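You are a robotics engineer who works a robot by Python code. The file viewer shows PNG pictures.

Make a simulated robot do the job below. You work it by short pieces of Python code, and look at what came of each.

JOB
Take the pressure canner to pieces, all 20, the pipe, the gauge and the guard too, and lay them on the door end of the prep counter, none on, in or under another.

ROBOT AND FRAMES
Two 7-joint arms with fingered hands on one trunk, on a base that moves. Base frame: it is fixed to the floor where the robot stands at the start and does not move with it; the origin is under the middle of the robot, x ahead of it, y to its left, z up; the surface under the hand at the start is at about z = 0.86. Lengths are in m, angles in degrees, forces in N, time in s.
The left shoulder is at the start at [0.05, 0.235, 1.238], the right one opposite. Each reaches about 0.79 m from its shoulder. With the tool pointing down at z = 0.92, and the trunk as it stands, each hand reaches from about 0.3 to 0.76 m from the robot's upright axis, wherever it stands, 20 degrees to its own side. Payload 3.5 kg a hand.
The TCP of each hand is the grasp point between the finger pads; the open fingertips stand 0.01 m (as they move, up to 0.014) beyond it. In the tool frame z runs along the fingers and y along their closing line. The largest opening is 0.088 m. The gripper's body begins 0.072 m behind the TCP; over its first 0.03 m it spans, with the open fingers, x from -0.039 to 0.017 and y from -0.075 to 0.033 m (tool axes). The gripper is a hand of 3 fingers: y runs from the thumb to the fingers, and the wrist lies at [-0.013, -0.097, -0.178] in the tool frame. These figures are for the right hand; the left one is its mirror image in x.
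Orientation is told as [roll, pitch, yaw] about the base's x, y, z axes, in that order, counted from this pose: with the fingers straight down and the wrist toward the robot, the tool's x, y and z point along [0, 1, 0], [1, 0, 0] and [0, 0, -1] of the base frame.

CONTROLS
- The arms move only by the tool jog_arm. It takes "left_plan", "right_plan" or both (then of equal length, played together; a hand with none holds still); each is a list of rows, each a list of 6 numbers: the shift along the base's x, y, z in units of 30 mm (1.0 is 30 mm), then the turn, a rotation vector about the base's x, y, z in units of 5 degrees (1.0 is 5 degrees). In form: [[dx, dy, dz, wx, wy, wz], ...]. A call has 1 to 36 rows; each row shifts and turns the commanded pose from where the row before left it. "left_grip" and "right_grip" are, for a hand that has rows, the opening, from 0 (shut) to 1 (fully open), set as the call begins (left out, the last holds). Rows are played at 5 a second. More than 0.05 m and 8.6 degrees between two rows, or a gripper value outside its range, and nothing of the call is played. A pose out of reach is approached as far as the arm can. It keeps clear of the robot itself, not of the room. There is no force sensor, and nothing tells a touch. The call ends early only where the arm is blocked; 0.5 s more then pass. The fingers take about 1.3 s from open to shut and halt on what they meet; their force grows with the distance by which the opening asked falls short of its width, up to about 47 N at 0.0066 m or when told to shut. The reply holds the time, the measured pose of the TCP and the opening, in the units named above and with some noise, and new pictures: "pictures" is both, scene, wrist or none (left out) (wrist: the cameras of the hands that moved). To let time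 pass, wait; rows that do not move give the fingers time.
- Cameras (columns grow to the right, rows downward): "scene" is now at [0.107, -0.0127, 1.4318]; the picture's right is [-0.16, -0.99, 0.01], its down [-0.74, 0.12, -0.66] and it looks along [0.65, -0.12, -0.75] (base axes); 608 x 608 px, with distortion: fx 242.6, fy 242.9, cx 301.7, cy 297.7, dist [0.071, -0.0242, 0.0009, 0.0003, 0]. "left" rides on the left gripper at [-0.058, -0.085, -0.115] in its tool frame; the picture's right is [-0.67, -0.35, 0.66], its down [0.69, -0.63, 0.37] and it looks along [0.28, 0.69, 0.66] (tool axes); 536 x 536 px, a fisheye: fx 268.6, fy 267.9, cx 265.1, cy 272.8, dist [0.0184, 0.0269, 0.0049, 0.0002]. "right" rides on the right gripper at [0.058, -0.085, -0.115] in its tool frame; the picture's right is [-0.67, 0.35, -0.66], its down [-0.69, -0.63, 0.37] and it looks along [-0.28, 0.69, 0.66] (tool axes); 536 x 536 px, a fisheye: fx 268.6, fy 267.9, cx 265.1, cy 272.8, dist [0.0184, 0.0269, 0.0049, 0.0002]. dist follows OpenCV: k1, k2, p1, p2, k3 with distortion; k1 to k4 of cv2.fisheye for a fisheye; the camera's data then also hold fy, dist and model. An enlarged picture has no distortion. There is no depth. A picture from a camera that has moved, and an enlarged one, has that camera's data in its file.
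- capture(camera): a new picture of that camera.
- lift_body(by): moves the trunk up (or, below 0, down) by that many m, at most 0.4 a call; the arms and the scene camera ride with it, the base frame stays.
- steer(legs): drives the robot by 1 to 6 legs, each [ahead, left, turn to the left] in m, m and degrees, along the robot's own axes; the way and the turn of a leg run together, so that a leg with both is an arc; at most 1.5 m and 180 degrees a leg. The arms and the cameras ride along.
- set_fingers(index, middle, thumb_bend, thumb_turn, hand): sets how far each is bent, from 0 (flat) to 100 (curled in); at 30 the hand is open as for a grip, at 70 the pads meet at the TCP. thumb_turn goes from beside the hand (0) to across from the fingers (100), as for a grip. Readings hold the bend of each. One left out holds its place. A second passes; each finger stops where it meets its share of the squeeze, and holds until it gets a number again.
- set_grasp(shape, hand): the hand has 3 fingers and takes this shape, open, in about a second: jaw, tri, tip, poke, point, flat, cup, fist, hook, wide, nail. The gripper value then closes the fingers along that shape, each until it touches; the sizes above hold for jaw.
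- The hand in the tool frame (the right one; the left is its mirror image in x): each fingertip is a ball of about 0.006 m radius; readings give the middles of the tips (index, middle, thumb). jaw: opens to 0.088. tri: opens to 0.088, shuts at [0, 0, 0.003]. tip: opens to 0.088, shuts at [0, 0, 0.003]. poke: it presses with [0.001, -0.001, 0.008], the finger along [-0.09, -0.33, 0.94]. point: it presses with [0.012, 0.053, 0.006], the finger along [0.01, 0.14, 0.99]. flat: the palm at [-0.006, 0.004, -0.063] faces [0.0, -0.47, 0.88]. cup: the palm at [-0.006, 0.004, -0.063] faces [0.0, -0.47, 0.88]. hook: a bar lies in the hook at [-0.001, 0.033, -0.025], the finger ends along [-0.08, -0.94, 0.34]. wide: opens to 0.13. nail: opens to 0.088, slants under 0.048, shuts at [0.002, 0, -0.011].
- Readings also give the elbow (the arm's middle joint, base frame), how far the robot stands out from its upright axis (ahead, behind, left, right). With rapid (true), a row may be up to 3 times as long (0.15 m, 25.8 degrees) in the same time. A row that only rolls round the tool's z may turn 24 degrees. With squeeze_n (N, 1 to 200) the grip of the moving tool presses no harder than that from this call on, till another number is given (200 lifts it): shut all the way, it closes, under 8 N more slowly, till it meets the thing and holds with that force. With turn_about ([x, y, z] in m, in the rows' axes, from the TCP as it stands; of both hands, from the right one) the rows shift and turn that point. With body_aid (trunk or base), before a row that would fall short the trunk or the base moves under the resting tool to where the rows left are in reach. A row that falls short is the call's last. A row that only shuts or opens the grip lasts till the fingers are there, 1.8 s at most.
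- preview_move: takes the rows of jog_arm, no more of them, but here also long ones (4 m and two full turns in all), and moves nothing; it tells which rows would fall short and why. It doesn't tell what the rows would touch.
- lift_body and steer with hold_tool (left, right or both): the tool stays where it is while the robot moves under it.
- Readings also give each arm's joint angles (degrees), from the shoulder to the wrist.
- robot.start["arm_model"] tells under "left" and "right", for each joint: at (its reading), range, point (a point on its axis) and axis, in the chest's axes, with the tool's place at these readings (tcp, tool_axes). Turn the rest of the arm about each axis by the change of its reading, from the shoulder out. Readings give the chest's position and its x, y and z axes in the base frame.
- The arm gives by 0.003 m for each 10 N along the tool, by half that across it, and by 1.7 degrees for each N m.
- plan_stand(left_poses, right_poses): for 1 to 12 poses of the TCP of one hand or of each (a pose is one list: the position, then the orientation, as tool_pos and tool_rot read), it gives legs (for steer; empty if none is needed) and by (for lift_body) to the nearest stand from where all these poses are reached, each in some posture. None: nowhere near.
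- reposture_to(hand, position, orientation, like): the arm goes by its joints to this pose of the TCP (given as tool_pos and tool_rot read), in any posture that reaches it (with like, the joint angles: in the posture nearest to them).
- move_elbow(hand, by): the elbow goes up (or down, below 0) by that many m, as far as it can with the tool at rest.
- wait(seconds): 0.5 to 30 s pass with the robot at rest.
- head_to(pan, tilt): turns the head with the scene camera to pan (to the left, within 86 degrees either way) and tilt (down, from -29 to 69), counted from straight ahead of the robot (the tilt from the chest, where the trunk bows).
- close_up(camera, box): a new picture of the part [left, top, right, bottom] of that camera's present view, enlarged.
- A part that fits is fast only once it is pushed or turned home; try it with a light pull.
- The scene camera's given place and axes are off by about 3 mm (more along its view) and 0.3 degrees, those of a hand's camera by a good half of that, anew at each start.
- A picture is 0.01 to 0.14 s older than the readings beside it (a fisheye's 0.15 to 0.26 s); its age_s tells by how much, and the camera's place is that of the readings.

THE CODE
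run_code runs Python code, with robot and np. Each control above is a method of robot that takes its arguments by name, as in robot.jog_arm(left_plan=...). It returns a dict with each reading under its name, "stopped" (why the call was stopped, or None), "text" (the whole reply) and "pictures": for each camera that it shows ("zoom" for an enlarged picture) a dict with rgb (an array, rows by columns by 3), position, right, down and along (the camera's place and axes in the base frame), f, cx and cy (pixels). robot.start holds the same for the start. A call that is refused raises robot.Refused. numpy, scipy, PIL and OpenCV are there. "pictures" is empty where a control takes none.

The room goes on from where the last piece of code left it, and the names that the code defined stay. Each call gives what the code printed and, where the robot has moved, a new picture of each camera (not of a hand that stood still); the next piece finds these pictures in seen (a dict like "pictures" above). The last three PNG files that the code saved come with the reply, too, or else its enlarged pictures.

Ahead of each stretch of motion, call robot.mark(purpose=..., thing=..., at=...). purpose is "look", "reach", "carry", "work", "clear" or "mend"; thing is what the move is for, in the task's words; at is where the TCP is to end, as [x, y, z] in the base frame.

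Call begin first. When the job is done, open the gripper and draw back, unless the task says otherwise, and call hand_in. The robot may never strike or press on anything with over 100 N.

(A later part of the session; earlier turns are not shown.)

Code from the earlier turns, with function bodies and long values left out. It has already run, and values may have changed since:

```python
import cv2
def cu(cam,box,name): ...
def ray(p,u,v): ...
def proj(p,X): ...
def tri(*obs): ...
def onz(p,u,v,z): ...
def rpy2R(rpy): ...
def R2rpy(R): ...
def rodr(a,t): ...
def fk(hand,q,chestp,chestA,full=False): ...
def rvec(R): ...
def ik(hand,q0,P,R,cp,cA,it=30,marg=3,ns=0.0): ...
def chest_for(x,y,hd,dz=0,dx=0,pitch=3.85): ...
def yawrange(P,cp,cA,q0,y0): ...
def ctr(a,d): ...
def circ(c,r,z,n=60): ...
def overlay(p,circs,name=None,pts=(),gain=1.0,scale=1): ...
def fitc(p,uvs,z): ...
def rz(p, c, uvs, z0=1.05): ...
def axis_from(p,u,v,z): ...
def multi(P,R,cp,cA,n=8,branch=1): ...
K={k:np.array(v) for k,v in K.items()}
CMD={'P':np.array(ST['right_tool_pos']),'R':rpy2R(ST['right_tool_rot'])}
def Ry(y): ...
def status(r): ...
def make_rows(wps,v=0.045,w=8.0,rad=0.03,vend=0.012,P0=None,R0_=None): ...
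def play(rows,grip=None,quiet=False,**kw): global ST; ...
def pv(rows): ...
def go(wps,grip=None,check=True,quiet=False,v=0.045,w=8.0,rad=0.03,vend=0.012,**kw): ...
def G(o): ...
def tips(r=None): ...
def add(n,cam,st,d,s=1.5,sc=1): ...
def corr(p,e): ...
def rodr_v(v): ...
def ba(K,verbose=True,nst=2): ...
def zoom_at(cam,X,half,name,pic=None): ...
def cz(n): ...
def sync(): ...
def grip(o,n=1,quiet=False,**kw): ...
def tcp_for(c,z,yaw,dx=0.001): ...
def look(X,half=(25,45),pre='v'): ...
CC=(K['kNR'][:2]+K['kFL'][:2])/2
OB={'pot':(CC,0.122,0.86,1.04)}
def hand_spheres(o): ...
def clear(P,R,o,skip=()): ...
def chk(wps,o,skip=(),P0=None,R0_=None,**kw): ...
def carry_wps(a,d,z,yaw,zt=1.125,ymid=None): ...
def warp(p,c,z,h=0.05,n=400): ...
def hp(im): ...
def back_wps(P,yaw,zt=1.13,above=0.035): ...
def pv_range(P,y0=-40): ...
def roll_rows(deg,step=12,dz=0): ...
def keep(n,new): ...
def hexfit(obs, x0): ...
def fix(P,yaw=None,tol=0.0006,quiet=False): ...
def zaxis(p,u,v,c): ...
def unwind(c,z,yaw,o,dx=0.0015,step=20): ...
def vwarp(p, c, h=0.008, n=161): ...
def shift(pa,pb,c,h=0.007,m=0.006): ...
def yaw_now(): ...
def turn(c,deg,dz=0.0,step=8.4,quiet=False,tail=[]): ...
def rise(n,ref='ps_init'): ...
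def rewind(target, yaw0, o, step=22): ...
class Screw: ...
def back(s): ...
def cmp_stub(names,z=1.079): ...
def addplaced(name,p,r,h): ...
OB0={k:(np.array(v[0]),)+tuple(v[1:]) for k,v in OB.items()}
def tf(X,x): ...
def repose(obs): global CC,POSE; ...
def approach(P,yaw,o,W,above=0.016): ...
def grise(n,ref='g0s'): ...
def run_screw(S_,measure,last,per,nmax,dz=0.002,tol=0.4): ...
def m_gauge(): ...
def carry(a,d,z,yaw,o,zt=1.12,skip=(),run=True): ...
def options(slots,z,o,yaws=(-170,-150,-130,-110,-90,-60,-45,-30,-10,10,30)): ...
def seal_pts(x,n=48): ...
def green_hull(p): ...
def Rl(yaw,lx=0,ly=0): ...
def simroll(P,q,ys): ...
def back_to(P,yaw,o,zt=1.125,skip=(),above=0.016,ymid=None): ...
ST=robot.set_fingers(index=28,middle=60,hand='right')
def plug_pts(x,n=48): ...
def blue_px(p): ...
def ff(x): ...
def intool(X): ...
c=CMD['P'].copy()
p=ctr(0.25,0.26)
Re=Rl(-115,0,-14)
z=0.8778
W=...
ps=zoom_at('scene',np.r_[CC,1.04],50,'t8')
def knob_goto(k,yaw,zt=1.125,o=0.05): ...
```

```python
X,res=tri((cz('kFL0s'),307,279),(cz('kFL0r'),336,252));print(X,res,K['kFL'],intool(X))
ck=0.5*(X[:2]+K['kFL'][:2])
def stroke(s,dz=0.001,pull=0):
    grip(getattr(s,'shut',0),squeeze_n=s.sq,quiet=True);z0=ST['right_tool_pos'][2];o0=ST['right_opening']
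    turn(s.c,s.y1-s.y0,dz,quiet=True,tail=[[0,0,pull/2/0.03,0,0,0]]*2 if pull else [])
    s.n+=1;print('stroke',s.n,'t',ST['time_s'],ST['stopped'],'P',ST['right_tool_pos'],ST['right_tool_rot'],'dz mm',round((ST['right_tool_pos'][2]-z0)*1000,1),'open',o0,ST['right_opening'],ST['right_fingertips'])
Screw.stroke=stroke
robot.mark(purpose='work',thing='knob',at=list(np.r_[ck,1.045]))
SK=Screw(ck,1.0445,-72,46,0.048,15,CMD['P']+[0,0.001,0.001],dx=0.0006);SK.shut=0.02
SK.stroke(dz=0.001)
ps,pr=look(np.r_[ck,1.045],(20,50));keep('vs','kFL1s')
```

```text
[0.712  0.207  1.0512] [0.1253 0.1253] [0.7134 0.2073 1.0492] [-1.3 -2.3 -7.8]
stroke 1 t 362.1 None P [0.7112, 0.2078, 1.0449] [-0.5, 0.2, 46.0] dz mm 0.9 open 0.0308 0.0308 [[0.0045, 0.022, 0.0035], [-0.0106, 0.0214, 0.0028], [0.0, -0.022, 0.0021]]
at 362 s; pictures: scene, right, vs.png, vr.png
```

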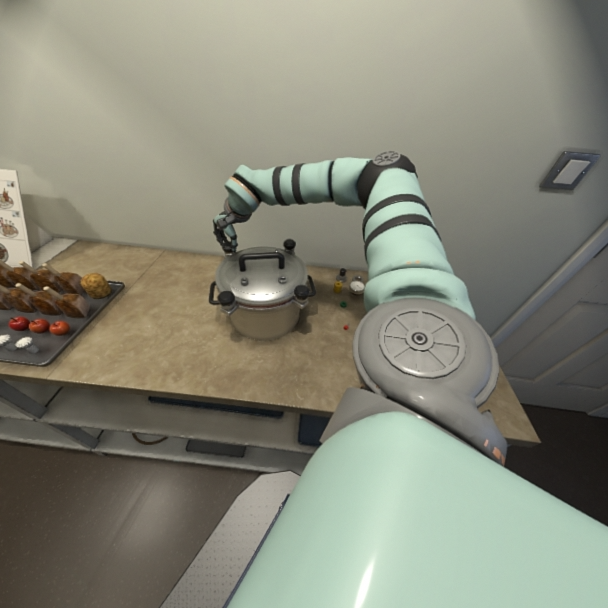

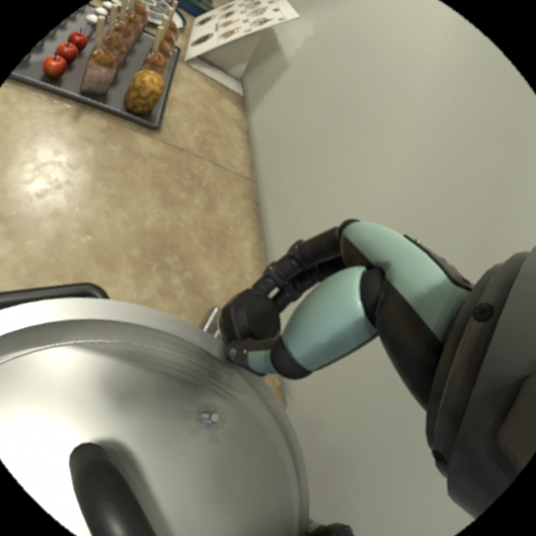

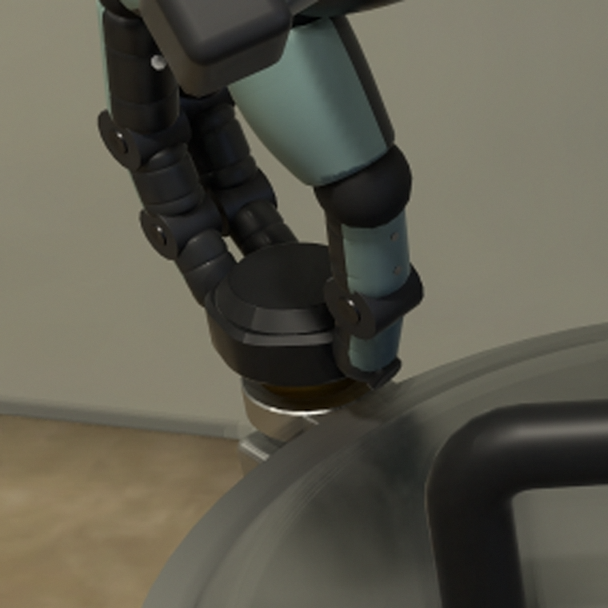

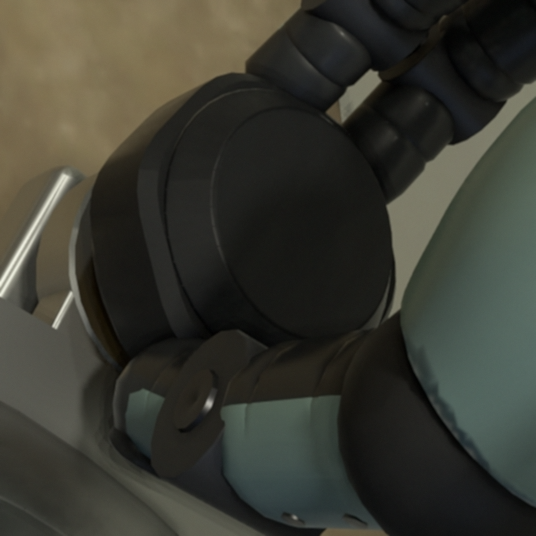

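```python
def m_knob(c,ref,left=0.005):
    def m():
        p=zoom_at('scene',np.r_[c,1.045],20,'vs');p0=cz(ref)
        d=np.r_[c-p['position'][:2],0];d/=np.linalg.norm(d);e=np.array([d[1],-d[0],0])
        tn=(p['position'][2]-1.04)/np.linalg.norm(c-p['position'][:2])
        a=shift(p0,p,np.r_[c,1.0497-0.02*tn]-e*left,0.006,0.012);g=shift(p0,p,np.r_[c,1.020-0.016*tn]-e*0.008,0.005,0.004)
        print('  ',a,g);return a[1]-g[1]
    return m
mk=m_knob(ck,'kFL1s')
print(run_screw(SK,mk,0,0.4,4,dz=0.0015,tol=0.6))
_=look(np.r_[ck,1.045],(20,50))
```

```text
start error mm [-1.5 -0.4 -1.1]
stroke 2 t 370.3 None P [0.7102, 0.2087, 1.0472] [-0.3, 0.0, 45.8] dz mm 2.0 open 0.03 0.0294 [[0.0058, 0.0208, 0.0025], [-0.0093, 0.0229, 0.0029], [0.0009, -0.0209, 0.0017]]
   [-0.2   0.4   0.94] [0.4  0.   0.98]
   rise 0.4 step 0.4
   start error mm [-0.9  0.  -0.9]
stroke 3 t 378.7 None P [0.711, 0.2076, 1.0463] [-0.3, 0.2, 45.8] dz mm 1.0 open 0.0305 0.031 [[0.0052, 0.022, 0.0033], [-0.009, 0.022, 0.0032], [-0.0003, -0.0215, 0.0027]]
   [0.5  0.7  0.92] [0.6  0.   0.99]
   rise 0.7 step 0.3
   start error mm [ 0.1 -0.5  0.7]
stroke 4 t 386.8 None P [0.7115, 0.2054, 1.0457] [-0.3, 0.5, 45.7] dz mm 1.9 open 0.0314 0.0307 [[0.0053, 0.023, 0.0024], [-0.0081, 0.0228, 0.0028], [0.0005, -0.0217, 0.002]]
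   [1.   1.   0.92] [0.4  0.   0.98]
   rise 1.0 step 0.3
   start error mm [-0.7  1.7  1.3]
stroke 5 t 395.2 None P [0.7118, 0.2102, 1.0458] [-0.2, 0.2, 45.9] dz mm 1.4 open 0.029 0.028 [[0.0056, 0.0186, 0.0039], [-0.0089, 0.0203, 0.0036], [-0.0001, -0.0233, 0.0017]]
   [0.6  1.3  0.88] [ 0.8  -0.1   0.98]
   rise 1.4 step 0.4
(np.float64(1.4000000000000001), False)
at 395 s; pictures: scene, vs.png, vr.png
```

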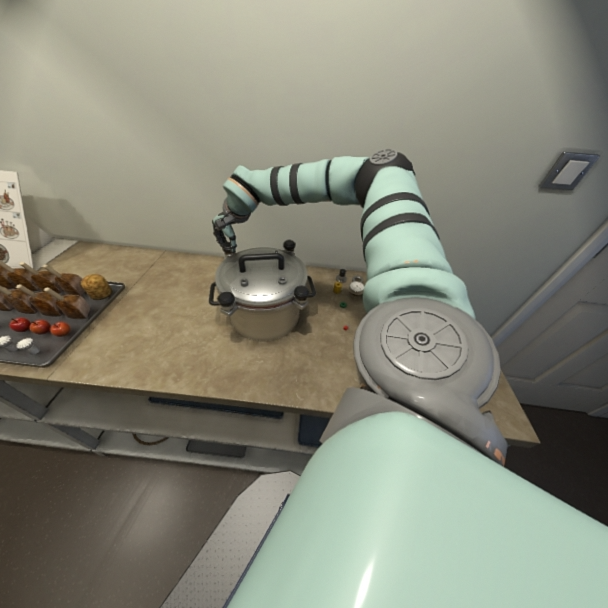

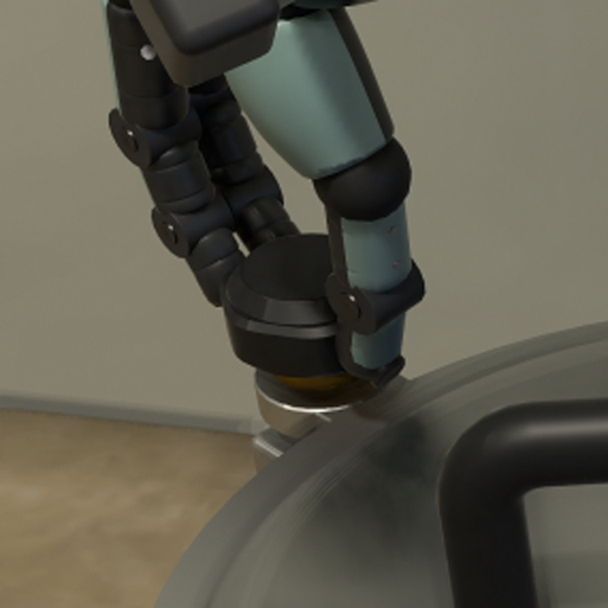

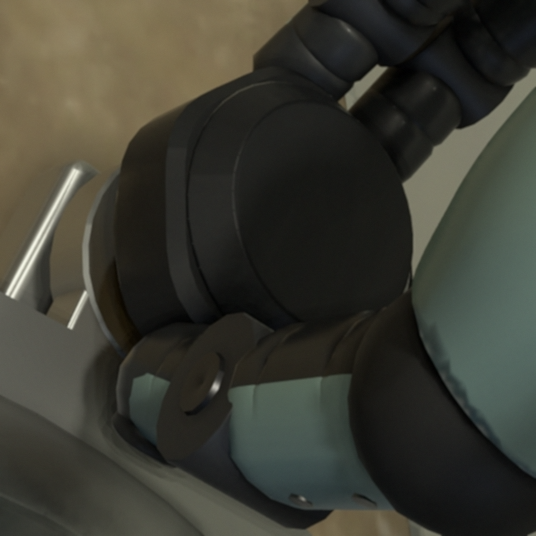

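```python
print(run_screw(SK,mk,1.4,0.33,9,dz=0.0025,tol=0.55))
_=look(np.r_[ck,1.045],(20,50))
```

```text
start error mm [-0.  -0.3 -0.8]
stroke 6 t 403.5 None P [0.7109, 0.2078, 1.0477] [-0.4, 0.0, 46.4] dz mm 2.1 open 0.0296 0.0268 [[0.0057, 0.0221, 0.0043], [-0.0098, 0.0204, 0.0038], [-0.0003, -0.0221, 0.0033]]
   [0.7 1.9 0.9] [0.4  0.1  0.98]
   rise 1.8 step 0.4
   start error mm [ 0.1 -1.   0. ]
stroke 7 t 411.6 None P [0.7095, 0.2067, 1.0473] [-0.2, 0.1, 46.3] dz mm 1.2 open 0.0322 0.0302 [[0.0057, 0.0226, 0.0033], [-0.0096, 0.0236, 0.0045], [0.0005, -0.0203, 0.0014]]
   [0.8  2.1  0.89] [ 0.5  -0.1   0.98]
   rise 2.2 step 0.4
   start error mm [ 0.4 -0.3  0.4]
stroke 8 t 419.9 None P [0.7112, 0.2079, 1.0488] [-0.2, 0.2, 46.3] dz mm 2.8 open 0.03 0.0296 [[0.0062, 0.0222, 0.0041], [-0.0083, 0.0226, 0.003], [-0.0003, -0.0207, 0.0014]]
   [0.9 2.7 0.9] [0.6  0.   0.98]
   rise 2.7 step 0.5
   start error mm [-0.6  0.1 -1.2]
stroke 9 t 428.4 None P [0.7099, 0.2083, 1.0485] [-0.3, 0.0, 46.1] dz mm 0.3 open 0.031 0.0306 [[0.0055, 0.022, 0.0033], [-0.0094, 0.0221, 0.0031], [-0.0006, -0.021, 0.0016]]
   [0.4  3.2  0.88] [0.6  0.1  0.98]
   rise 3.1 step 0.4
   start error mm [ 0.1 -1.2  0.2]
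stroke 10 t 436.6 None P [0.7108, 0.2057, 1.0484] [-0.6, 0.1, 46.1] dz mm 1.6 open 0.031 0.0305 [[0.0063, 0.0227, 0.0026], [-0.0092, 0.0227, 0.0027], [0.0005, -0.0198, 0.0016]]
   [1.   3.5  0.89] [0.9  0.   0.98]
   rise 3.5 step 0.4
   start error mm [ 1.5  0.  -0.1]
stroke 11 t 444.7 None P [0.7144, 0.2045, 1.0496] [-0.4, -0.1, 46.2] dz mm 2.2 open 0.0313 0.0297 [[0.0042, 0.0231, 0.0027], [-0.009, 0.0206, 0.003], [0.0003, -0.0211, 0.0022]]
   [1.9  3.7  0.88] [0.9  0.   0.97]
   rise 3.7 step 0.2
   start error mm [-0.7  0.6 -0.7]
stroke 12 t 452.9 None P [0.7125, 0.2082, 1.0494] [-0.4, -0.1, 46.4] dz mm 0.8 open 0.0298 0.0292 [[0.0044, 0.0215, 0.0026], [-0.0092, 0.021, 0.0032], [-0.0012, -0.0218, 0.0023]]
   [1.6  4.3  0.87] [1.1  0.1  0.97]
   rise 4.2 step 0.5
   start error mm [-0.4  1.1  0. ]
stroke 13 t 461.1 None P [0.7124, 0.205, 1.0517] [-0.4, 0.2, 46.6] dz mm 4.1 open 0.0312 0.0306 [[0.0065, 0.0219, 0.0032], [-0.0089, 0.021, 0.0029], [0.0002, -0.0212, 0.0023]]
   [2.4  8.9  0.84] [0.5  0.   0.91]
   rise 8.9 step 4.7
(np.float64(8.9), True)
at 461 s; pictures: scene, right, vs.png, vr.png
```

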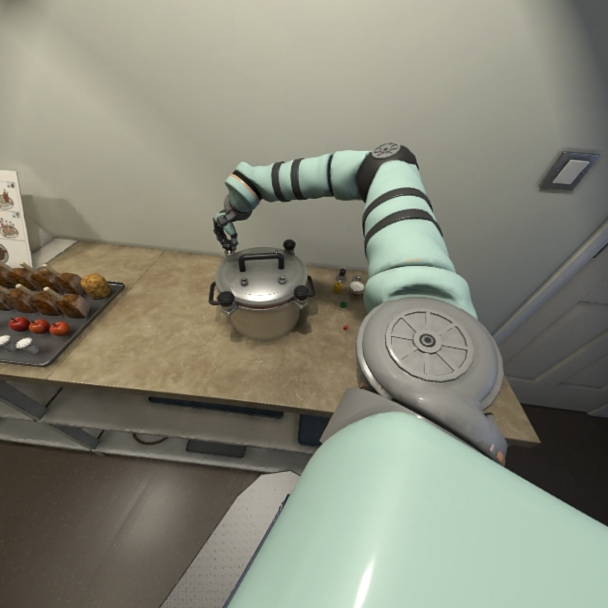

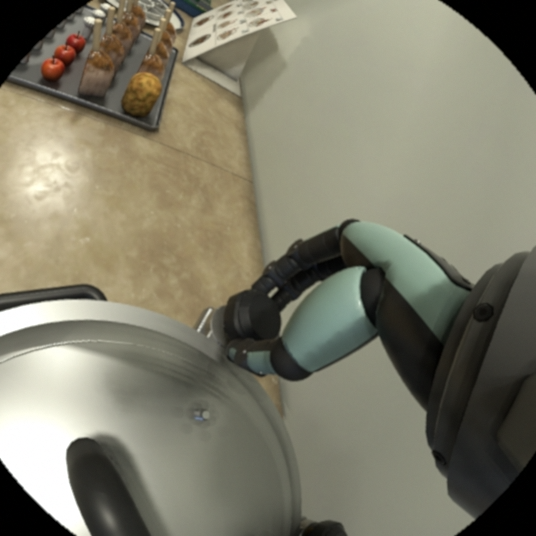

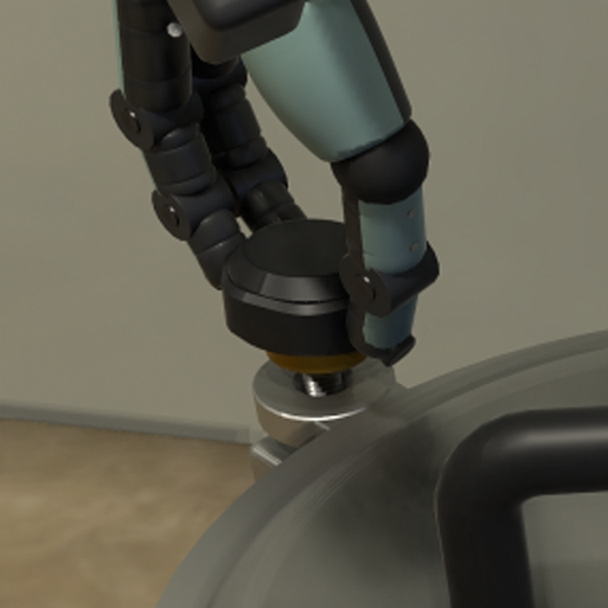

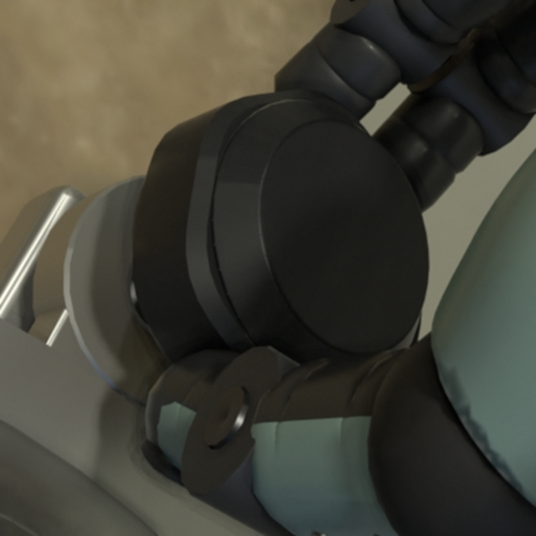

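```python
def knob_off(k,a,d,yaw,zoff=0.016,zt=1.13):
    robot.mark(purpose='carry',thing='knob',at=list(np.r_[ctr(a,d),0.861+zoff]))
    play([[0,0,x/30,0,0,0] for x in(3,5,8,11,12,8)],grip=G(0.02),squeeze_n=10)
    c0=OB.pop(k);OB['stud'+k]=(c0[0],0.016,1.0,1.028);OB0['stud'+k]=(OB0[k][0],0.016,1.0,1.028)
    return look(np.array(ST['right_tool_pos'])-[0,0,0.03],(25,60))
_=knob_off('kFL',0.30,0.355,-75)
```

```text
t 463.3 stop None P [0.7136, 0.206, 1.0991] [-0.4, 0.2, 46.4] open 0.0307 q [93.9, 86.1, -95.5, 82.8, -102.4, 54.1, -168.8] elb [0.5088, -0.1174, 1.3161]
   tips [[0.0041, 0.0223, 0.003], [-0.0089, 0.021, 0.0029], [0.002, -0.0215, 0.0022]] bend [56.0, 57.0, 56.0, 100.0]
at 463 s; pictures: scene, right, vs.png, vr.png
```

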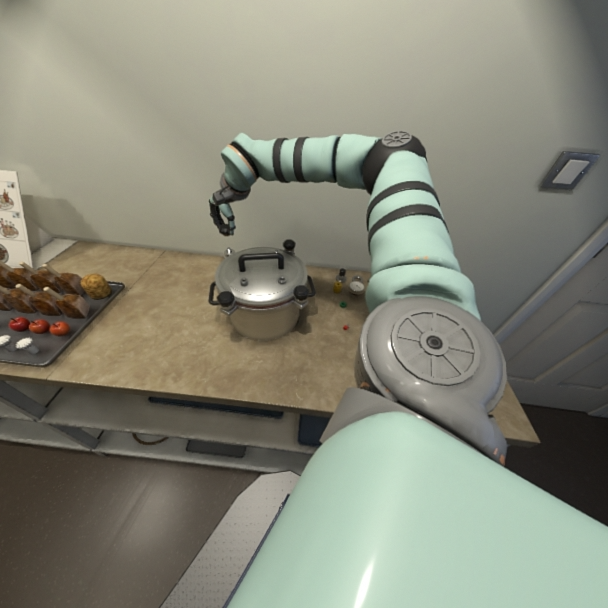

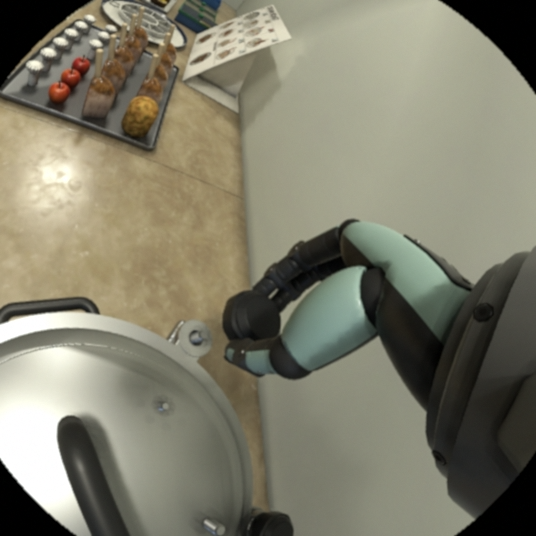

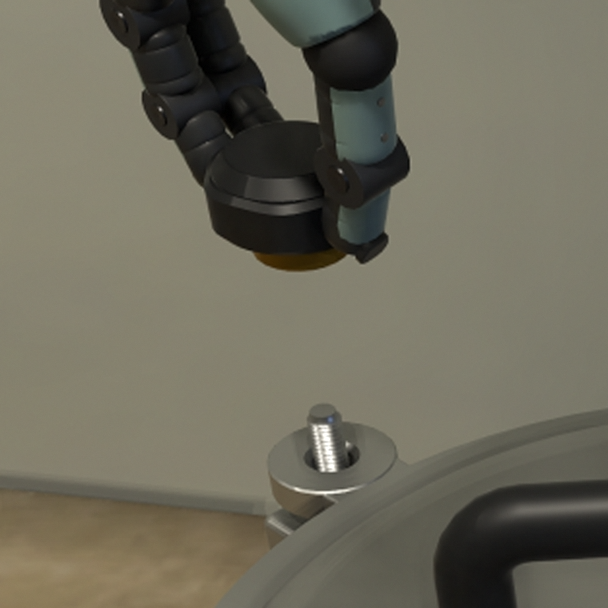

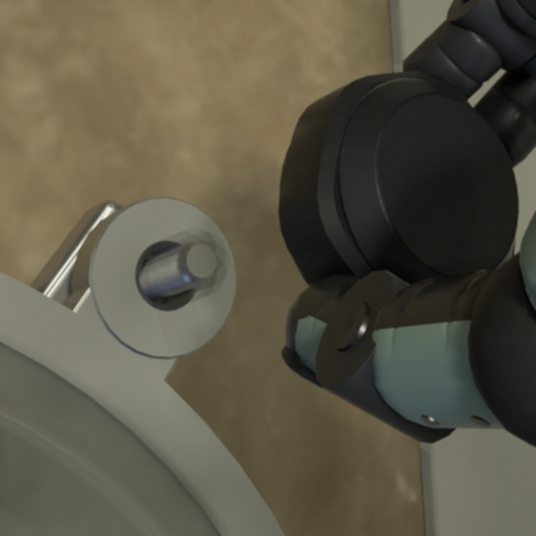

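```python
X,res=tri((cz('vs'),287,150),(cz('vr'),447,186));print(X,res,intool(X),rz(cz('vs'),X,[(298,271),(268,265),(330,264),(252,252)],1.085))
print('stud top',tri((cz('vs'),322,411),(cz('vr'),202,260)),'eye',tri((cz('vs'),332,456),(cz('vr'),163,277)))
zb=X[2]-0.024;zoff=ST['right_tool_pos'][2]-zb;print(zoff)
def knob_place(name,a,d,yaw,zoff,zt=1.125):
    p=carry(a,d,0.861+zoff+0.001,yaw,0.036,zt=zt)
    assert ST['right_opening']>0.024
    robot.mark(purpose='clear',thing='knob',at=list(CMD['P']+[0,0,0.07]))
    grip(0.049)
    addplaced(name,p,0.019,0.025)
    return look(CMD['P']-[0,0,0.005],(0,70),'u')
_=knob_place('knob1',0.30,0.355,-80,zoff)
```

```text
[0.7165 0.2068 1.104 ] [1.0235 1.0235] [-1.6  2.6 -4.8] (array([0.0103, 1.0804]), np.float64(0.0005))
stud top (array([0.7153, 0.2094, 1.0378]), array([1.0928, 1.0928])) eye (array([0.7133, 0.2086, 1.0267]), array([1.1609, 1.1609]))
0.019148738045465352
rows 23 fingers (0.032, 'p_pipe', 22) body (0.043, 'p_gauge', 22) | every row is in reach
   released: [(np.float64(0.032753630160021814), 'p_pipe'), (np.float64(0.04310473771196133), 'p_gauge')]
t 469.3 stop None P [0.6511, -0.2562, 0.88] [0.0, -0.3, -79.9] open 0.0316 q [66.1, 105.7, -121.1, 93.3, -123.8, 67.8, -54.3] elb [0.4707, -0.2334, 1.2948]
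   tips [[0.0044, 0.0211, 0.0035], [-0.0089, 0.021, 0.0029], [0.0003, -0.0213, 0.0027]] bend [56.0, 57.0, 55.0, 100.0]
t 470.7 stop None P [0.6511, -0.2562, 0.8802] [0.0, -0.3, -79.9] open 0.0476 q [66.1, 105.7, -121.1, 93.3, -123.8, 67.8, -54.2] elb [0.4707, -0.2334, 1.2948]
   tips [[0.0047, 0.0297, 0.0025], [-0.0085, 0.0299, 0.0031], [-0.0006, -0.0306, 0.0033]] bend [48.0, 49.0, 49.0, 100.0]
at 471 s; pictures: scene, right, ur.png
```

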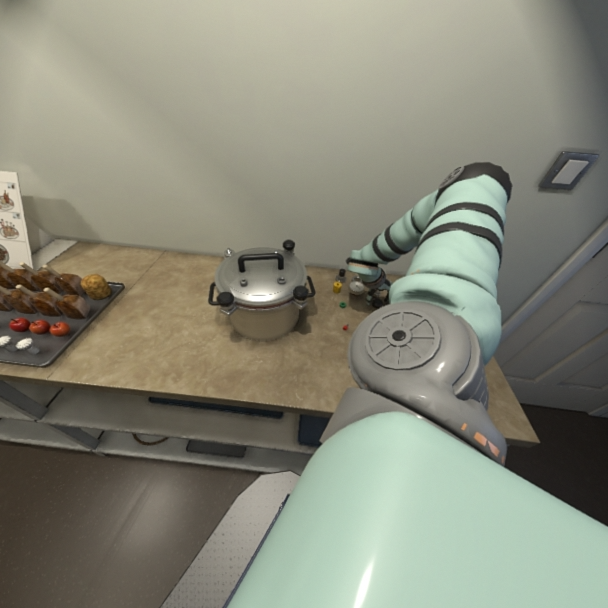

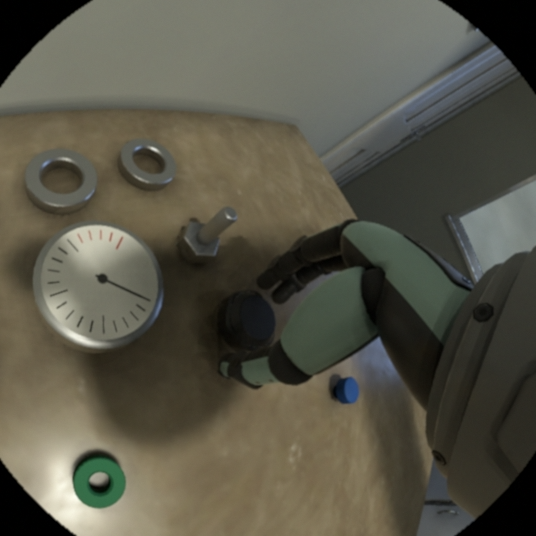

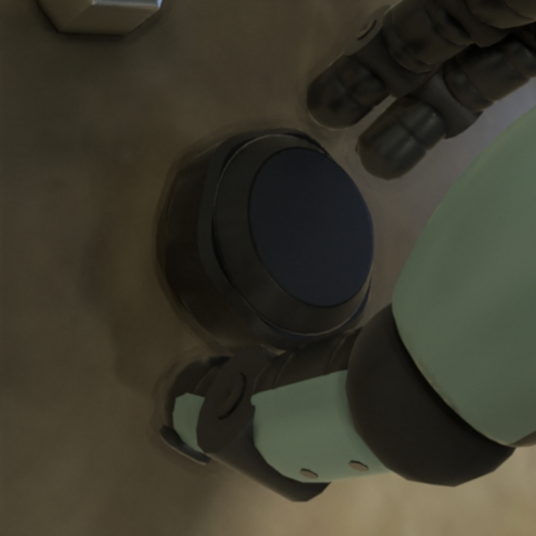

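```python
knob_goto('kFR',-114)
```

```text
rows 15 fingers (0.086, 'lidhandle8', 14) body (0.031, 'wall', 14) | every row is in reach
t 475.8 stop None P [0.7372, 0.0351, 1.0473] [0.0, -0.3, -114.1] open 0.0491 q [89.0, 64.1, -110.2, 33.8, -131.3, 143.6, -90.1] elb [0.516, -0.0145, 1.2647]
   tips [[0.0047, 0.0297, 0.0025], [-0.0091, 0.0305, 0.0039], [-0.0006, -0.0306, 0.0033]] bend [48.0, 47.0, 48.0, 100.0]
   error mm [-0.2 -0.2 -2.1]
[[310.9904 278.0062]] [[312.8552 250.3256]]
at 476 s; pictures: scene, right, vr.png, vs.png
```

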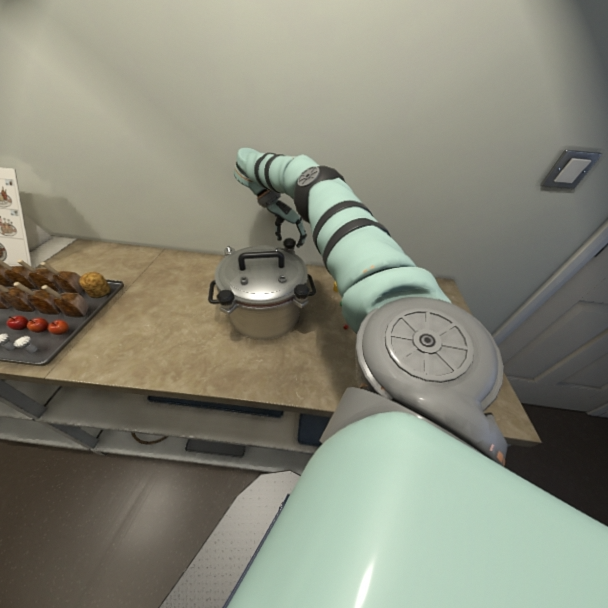

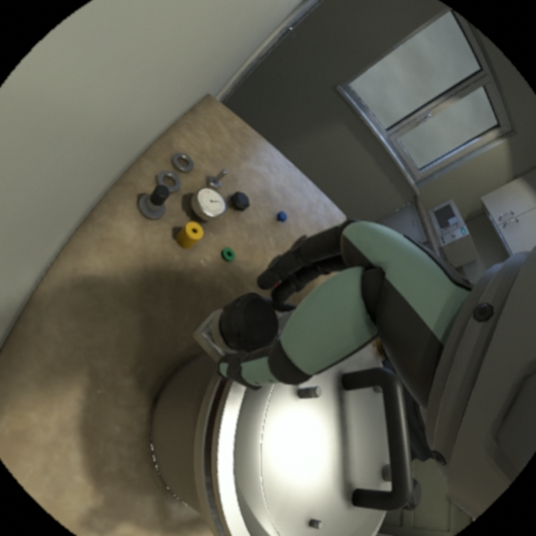

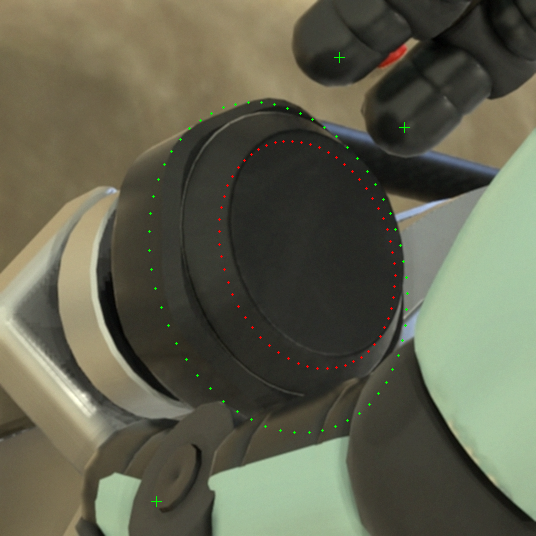

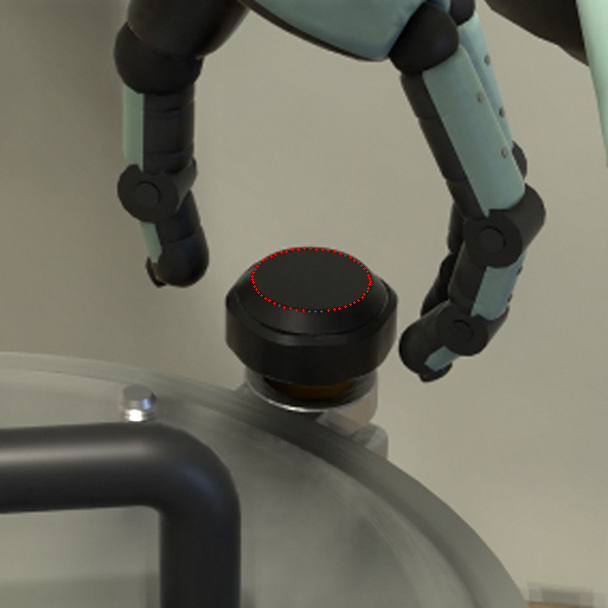

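```python
def knob_unscrew(k,c,y0,y1,nfree):
    robot.mark(purpose='work',thing='knob',at=list(np.r_[c,1.049]))
    e=1.0445-ST['right_tool_pos'][2]
    if e<-0.0015: play([[0,0,e/0.03,0,0,0]],quiet=True)
    S_=Screw(c,1.0445,y0,y1,0.048,15,CMD['P'].copy(),dx=0.0006);S_.shut=0.02
    S_.stroke(dz=0.0008);per=(y1-y0)/360*1.05;S_.z+=per/1000
    zoom_at('scene',np.r_[c,1.045],20,k+'1s');m=m_knob(c,k+'1s')
    return S_,m,per
ck=np.array([0.7358,0.0347])
SK,mk,per=knob_unscrew('kFR',ck,-114,35,10)
h,fr=run_screw(SK,mk,0,per,3,dz=0.001,tol=0.7)
_=look(np.r_[ck,1.045],(20,50))
```

```text
stroke 1 t 482.0 None P [0.732, 0.0386, 1.0438] [0.1, -0.3, 34.9] dz mm 1.9 open 0.0296 0.0288 [[0.0064, 0.0209, 0.0031], [-0.0086, 0.0206, 0.004], [-0.0001, -0.0214, 0.0021]]
   start error mm [-0.8 -1.3  1.5]
stroke 2 t 491.1 None P [0.7315, 0.0373, 1.0437] [0.0, 0.1, 34.9] dz mm 1.7 open 0.0311 0.0299 [[0.0054, 0.02, 0.0038], [-0.0083, 0.0215, 0.0032], [0.0013, -0.0219, 0.003]]
   [-2.    0.7   0.86] [ 1.   -0.7   0.85]
   rise 1.4 step 1.4
at 491 s; pictures: scene, right, kFR1s.png, vs.png, vr.png
```

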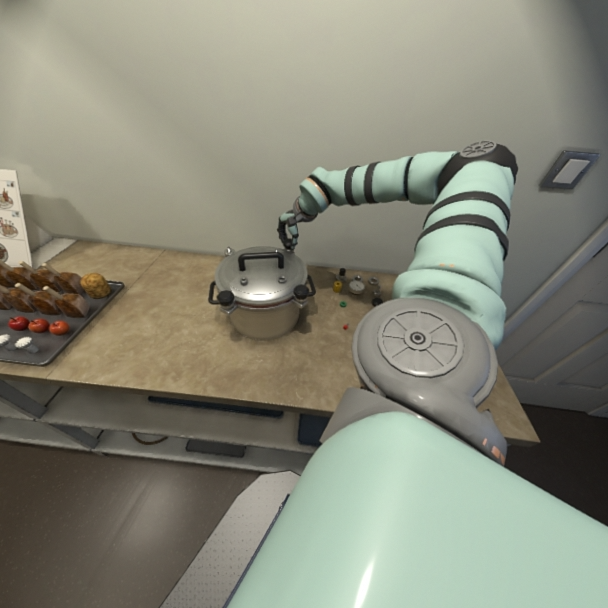

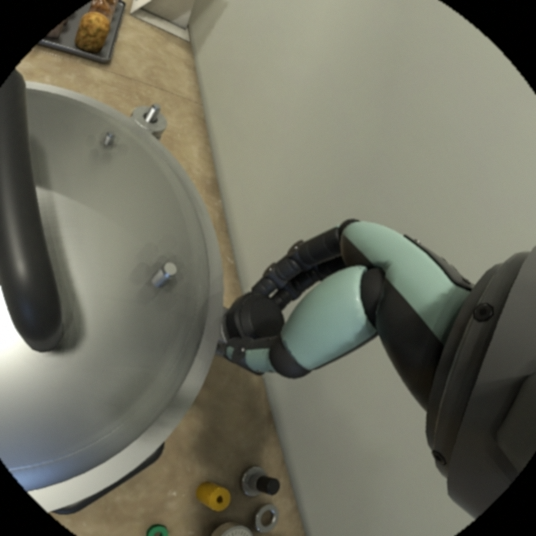

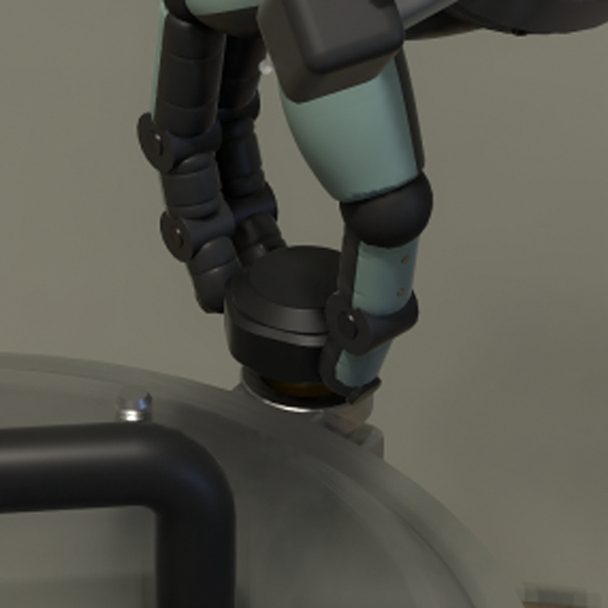

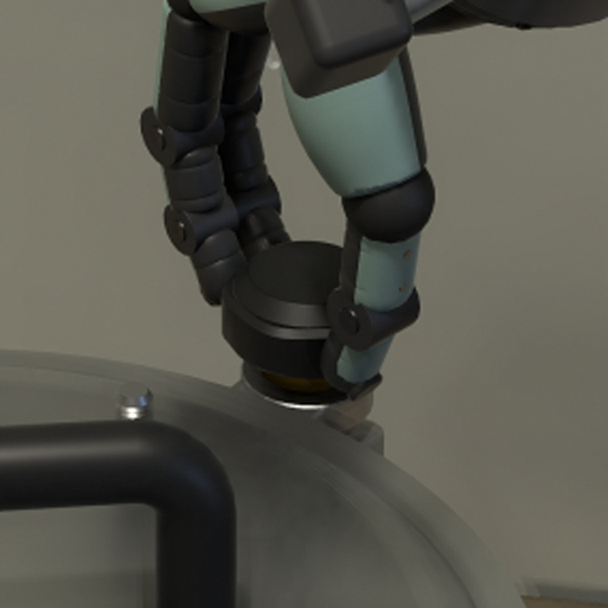

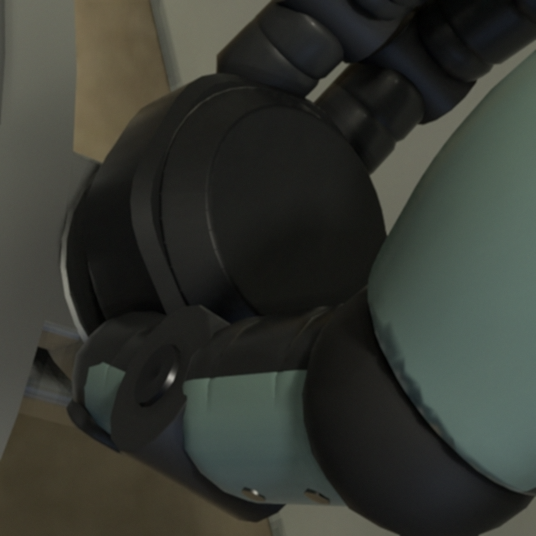

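```python
def top_edge(p,c,cols=(0,30)):
    im=vwarp(p,np.r_[c,1.06],0.02,401);g=cv2.cvtColor(im,cv2.COLOR_RGB2GRAY).astype(float)
    col=g[:,200+cols[0]:200+cols[1]].mean(1);col=np.convolve(col,np.ones(3)/3,'same')
    # lowest strong bright-to-dark step going down that stays dark
    sc=np.array([col[i-12:i-2].mean()-col[i+2:i+40].mean() if 14<i<355 else 0 for i in range(401)])
    d=-np.gradient(col);i0=np.argmax(sc);w=np.arange(max(i0-10,0),i0+11);ww=np.clip(d[w],0,None)**2
    return 1060+20-0.1*(w*ww).sum()/ww.sum()
print([round(top_edge(cz(n),ck),2) for n in('kFR0s','kFR1s','vs')])
def m_top(c,ref,cols=(0,30)):
    z0=top_edge(cz(ref),c,cols)
    return lambda: top_edge(zoom_at('scene',np.r_[c,1.045],20,'vs'),c,cols)-z0
mk=m_top(ck,'kFR0s');h=mk();print(h)
```

```text
[np.float64(1057.82), np.float64(1058.21), np.float64(1058.78)]
0.9554702311306755
at 491 s; pictures: vs.png
```

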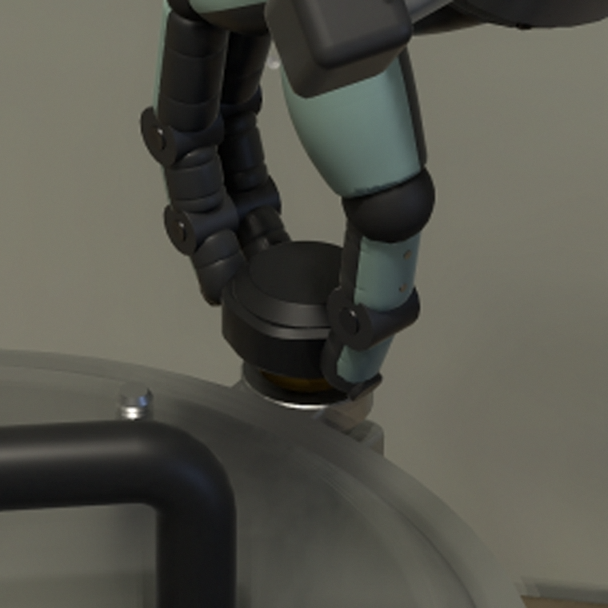

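```python
SK.z=1.0455
h,fr=run_screw(SK,mk,h,0.46,6,dz=0.0012,tol=0.7)
if not fr: h,fr=run_screw(SK,mk,h,0.46,4,dz=0.003,tol=0.7)
print(h,fr);_=look(np.r_[ck,1.045],(20,50))
```

```text
start error mm [-0.2 -1.1  0.7]
stroke 3 t 500.0 None P [0.7323, 0.0384, 1.0453] [0.0, -0.1, 35.2] dz mm 0.9 open 0.0294 0.0286 [[0.0065, 0.0186, 0.0029], [-0.0086, 0.0211, 0.0047], [0.0016, -0.0228, 0.0028]]
   rise 1.53 step 0.57
   start error mm [-0.9 -0.5 -0.8]
stroke 4 t 509.2 None P [0.7334, 0.0386, 1.046] [0.0, 0.0, 35.1] dz mm 1.3 open 0.0297 0.0288 [[0.0066, 0.0205, 0.0033], [-0.0092, 0.021, 0.004], [-0.0003, -0.0215, 0.0026]]
   rise 1.97 step 0.45
   start error mm [0.4 0.7 0.6]
stroke 5 t 518.6 None P [0.7331, 0.0378, 1.0461] [-0.1, 0.1, 35.1] dz mm 0.6 open 0.0308 0.0297 [[0.0039, 0.0199, 0.0027], [-0.0102, 0.0216, 0.0027], [0.0013, -0.022, 0.004]]
   rise 2.38 step 0.41
   start error mm [-0.4 -1.6  1.2]
stroke 6 t 528.2 None P [0.732, 0.0365, 1.047] [0.1, 0.0, 35.2] dz mm 0.9 open 0.0324 0.0303 [[0.0046, 0.0202, 0.003], [-0.009, 0.0215, 0.0028], [0.0013, -0.0221, 0.0025]]
   rise 3.08 step 0.7
   start error mm [-0.3  0.3 -0.5]
stroke 7 t 537.1 None P [0.7323, 0.0381, 1.0495] [0.2, 0.0, 35.4] dz mm 3.3 open 0.0314 0.0292 [[0.005, 0.0201, 0.0033], [-0.0084, 0.021, 0.0036], [0.0, -0.0215, 0.0028]]
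   rise 3.46 step 0.38
   start error mm [-0.4  0.2 -0.3]
stroke 8 t 546.0 None P [0.7331, 0.0364, 1.049] [0.0, 0.0, 35.2] dz mm 1.3 open 0.03 0.0298 [[0.0054, 0.0208, 0.0033], [-0.009, 0.0211, 0.0032], [0.0012, -0.0238, 0.0034]]
   rise 4.01 step 0.55
   start error mm [-0.4  0.3  0.4]
stroke 9 t 554.9 None P [0.7329, 0.0358, 1.049] [0.0, 0.2, 35.1] dz mm 1.5 open 0.0302 0.0271 [[0.0058, 0.0199, 0.0034], [-0.009, 0.021, 0.0038], [-0.0001, -0.0218, 0.003]]
   rise 4.7 step 0.69
   start error mm [-0.8 -0.   1.1]
stroke 10 t 563.9 None P [0.735, 0.0365, 1.0531] [0.0, -0.3, 35.4] dz mm 6.2 open 0.0283 0.027 [[0.0047, 0.0186, 0.0025], [-0.0098, 0.0192, 0.0036], [-0.0006, -0.0225, 0.0028]]
   rise 9.17 step 4.47
9.16863693951268 True
at 564 s; pictures: scene, right, vs.png, vr.png
```

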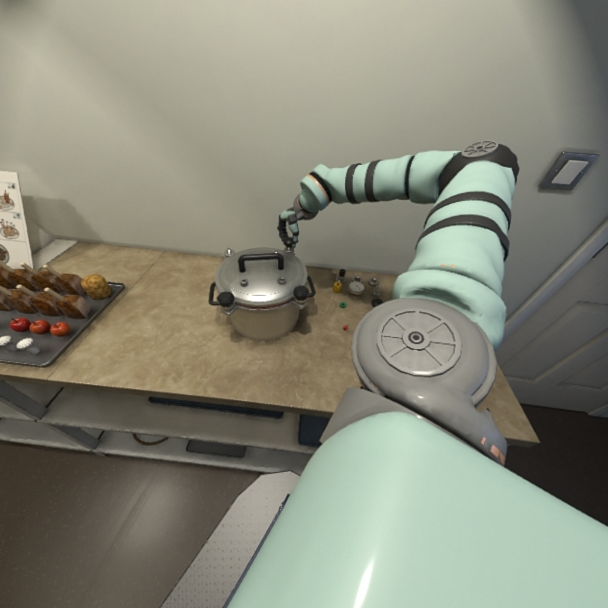

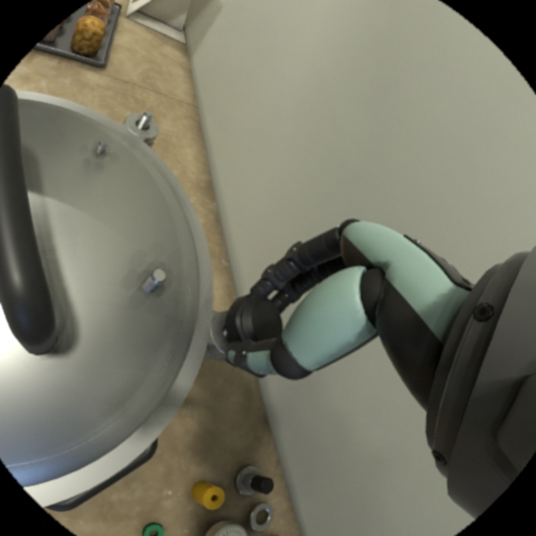

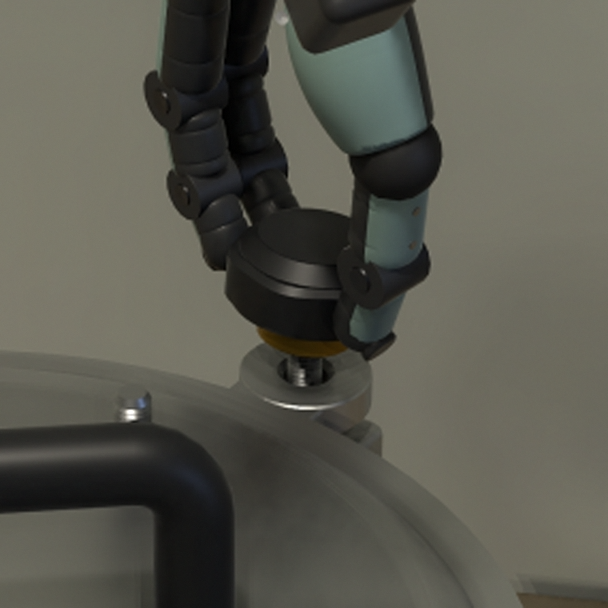

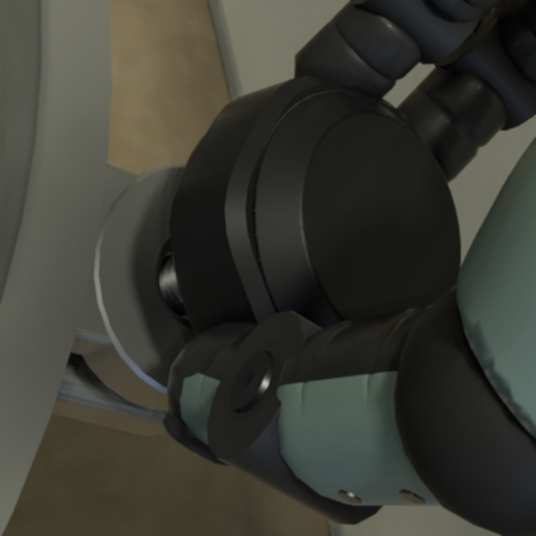

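```python
def knob_carry(k,name,a,d,yaw,zoff,zt=1.11,via=None):
    robot.mark(purpose='carry',thing='knob',at=list(np.r_[ctr(a,d),0.862+zoff]))
    c0=OB.pop(k);OB['stud'+k]=(c0[0],0.016,1.0,1.028);OB0['stud'+k]=(OB0[k][0],0.016,1.0,1.028)
    sync();p=ctr(a,d);c=CMD['P'].copy();y0=R2rpy(CMD['R'])[2];z=0.862+zoff
    W=[(c+[0,0,0.045],y0-4),(np.r_[c[:2]+(p-c[:2])*0.35,zt],y0+(yaw-y0)*0.45),(np.r_[p+(c[:2]-p)*0.1,zt-0.025],yaw),(np.r_[p,z+0.07],yaw),(np.r_[p,z],yaw)]
    assert chk(W,0.036,('pot','stud'),rad=0.018)>0.004;print('   released:',clear(np.r_[p,z],Ry(yaw),0.049))
    go(W,grip=G(0.02),rad=0.018,vend=0.005,squeeze_n=10)
    assert ST['right_opening']>0.024
    robot.mark(purpose='clear',thing='knob',at=list(CMD['P']+[0,0,0.07]))
    grip(0.048)
    addplaced(name,p,0.019,0.025)
    return look(CMD['P']-[0,0,0.005],(0,70),'u')
_=knob_carry('kFR','knob2',0.357,0.34,-45,0.0172)
ps=zoom_at('scene',np.r_[CC,1.04],50,'t8');overlay(ps,[],'t8',[K[k] for k in('kNL','kNR')]);print([proj(ps,K[k]) for k in('kNL','kNR')])
```

```text
rows 17 fingers (0.006, 'p_knob1', 16) body (0.051, 'p_gauge', 16) | every row is in reach
   released: [(np.float64(0.0035537118319939037), 'p_knob1'), (np.float64(0.0218293974309232), 'pothandle12')]
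t 568.6 stop None P [0.6466, -0.1982, 0.8786] [0.1, 0.1, -45.1] open 0.0289 q [71.4, 109.1, -125.6, 107.2, -149.5, 59.4, -56.5] elb [0.4585, -0.2466, 1.3014]
   tips [[0.005, 0.0204, 0.0031], [-0.0101, 0.0206, 0.0037], [-0.0006, -0.0225, 0.0028]] bend [57.0, 56.0, 56.0, 100.0]
t 570.0 stop None P [0.6466, -0.1978, 0.8789] [0.1, 0.1, -45.1] open 0.0478 q [71.5, 109.1, -125.5, 107.2, -149.5, 59.5, -56.6] elb [0.4585, -0.2466, 1.3014]
   tips [[0.0057, 0.0305, 0.0031], [-0.0088, 0.0297, 0.0036], [0.0002, -0.0315, 0.0028]] bend [48.0, 48.0, 48.0, 100.0]
[array([[ 80.4628, 470.4512]]), array([[545.199 , 430.8107]])]
at 570 s; pictures: scene, right, ur.png, t8.png
```

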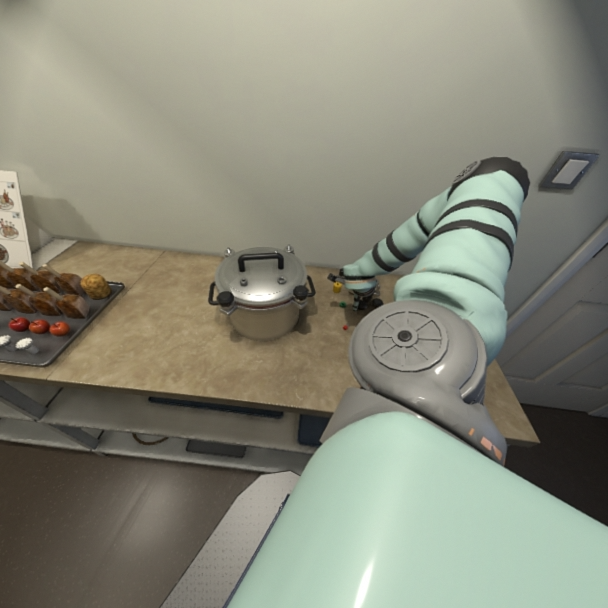

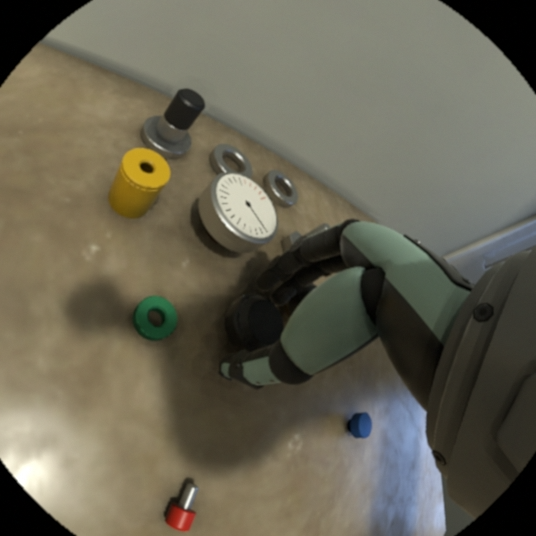

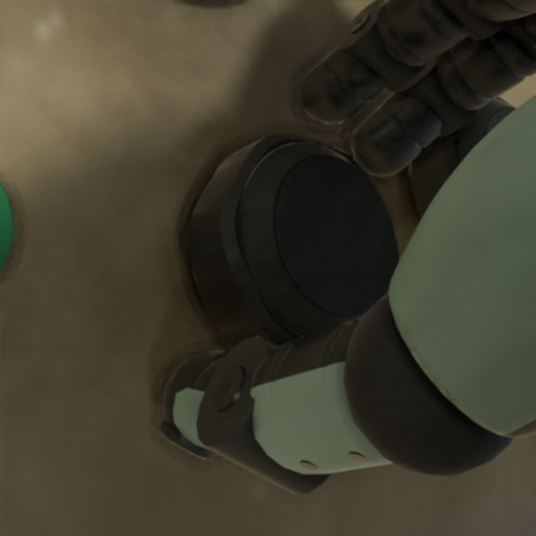

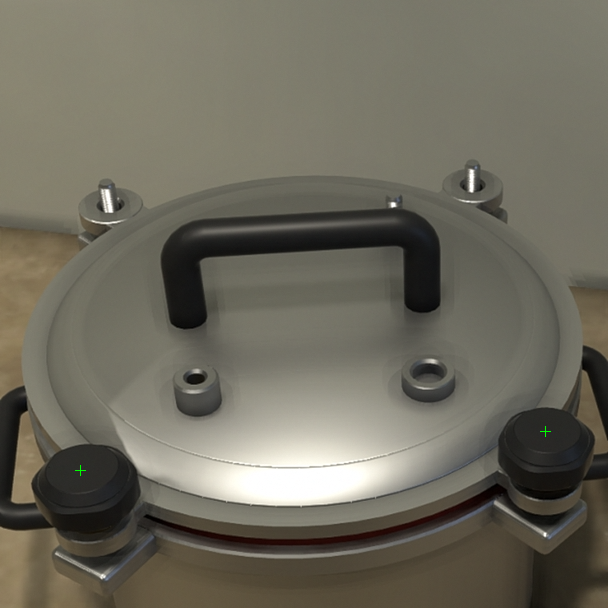

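```python
knob_goto('kNL',-113)
```

```text
rows 17 fingers (0.043, 'pin', 16) body (0.064, 'kNR', 0) | every row is in reach
t 575.7 stop None P [0.5085, 0.1818, 1.0445] [0.1, 0.1, -113.3] open 0.0497 q [93.5, 64.1, -94.3, 87.1, -114.7, 138.8, -28.5] elb [0.5102, -0.0059, 1.2943]
   tips [[0.0049, 0.0315, 0.0029], [-0.0088, 0.0312, 0.0036], [0.0, -0.0322, 0.0025]] bend [48.0, 47.0, 47.0, 100.0]
   error mm [-0.8  0.3  0.7]
[[302.4449 292.8546]] [[314.571  248.4594]]
at 576 s; pictures: scene, right, vr.png, vs.png
```

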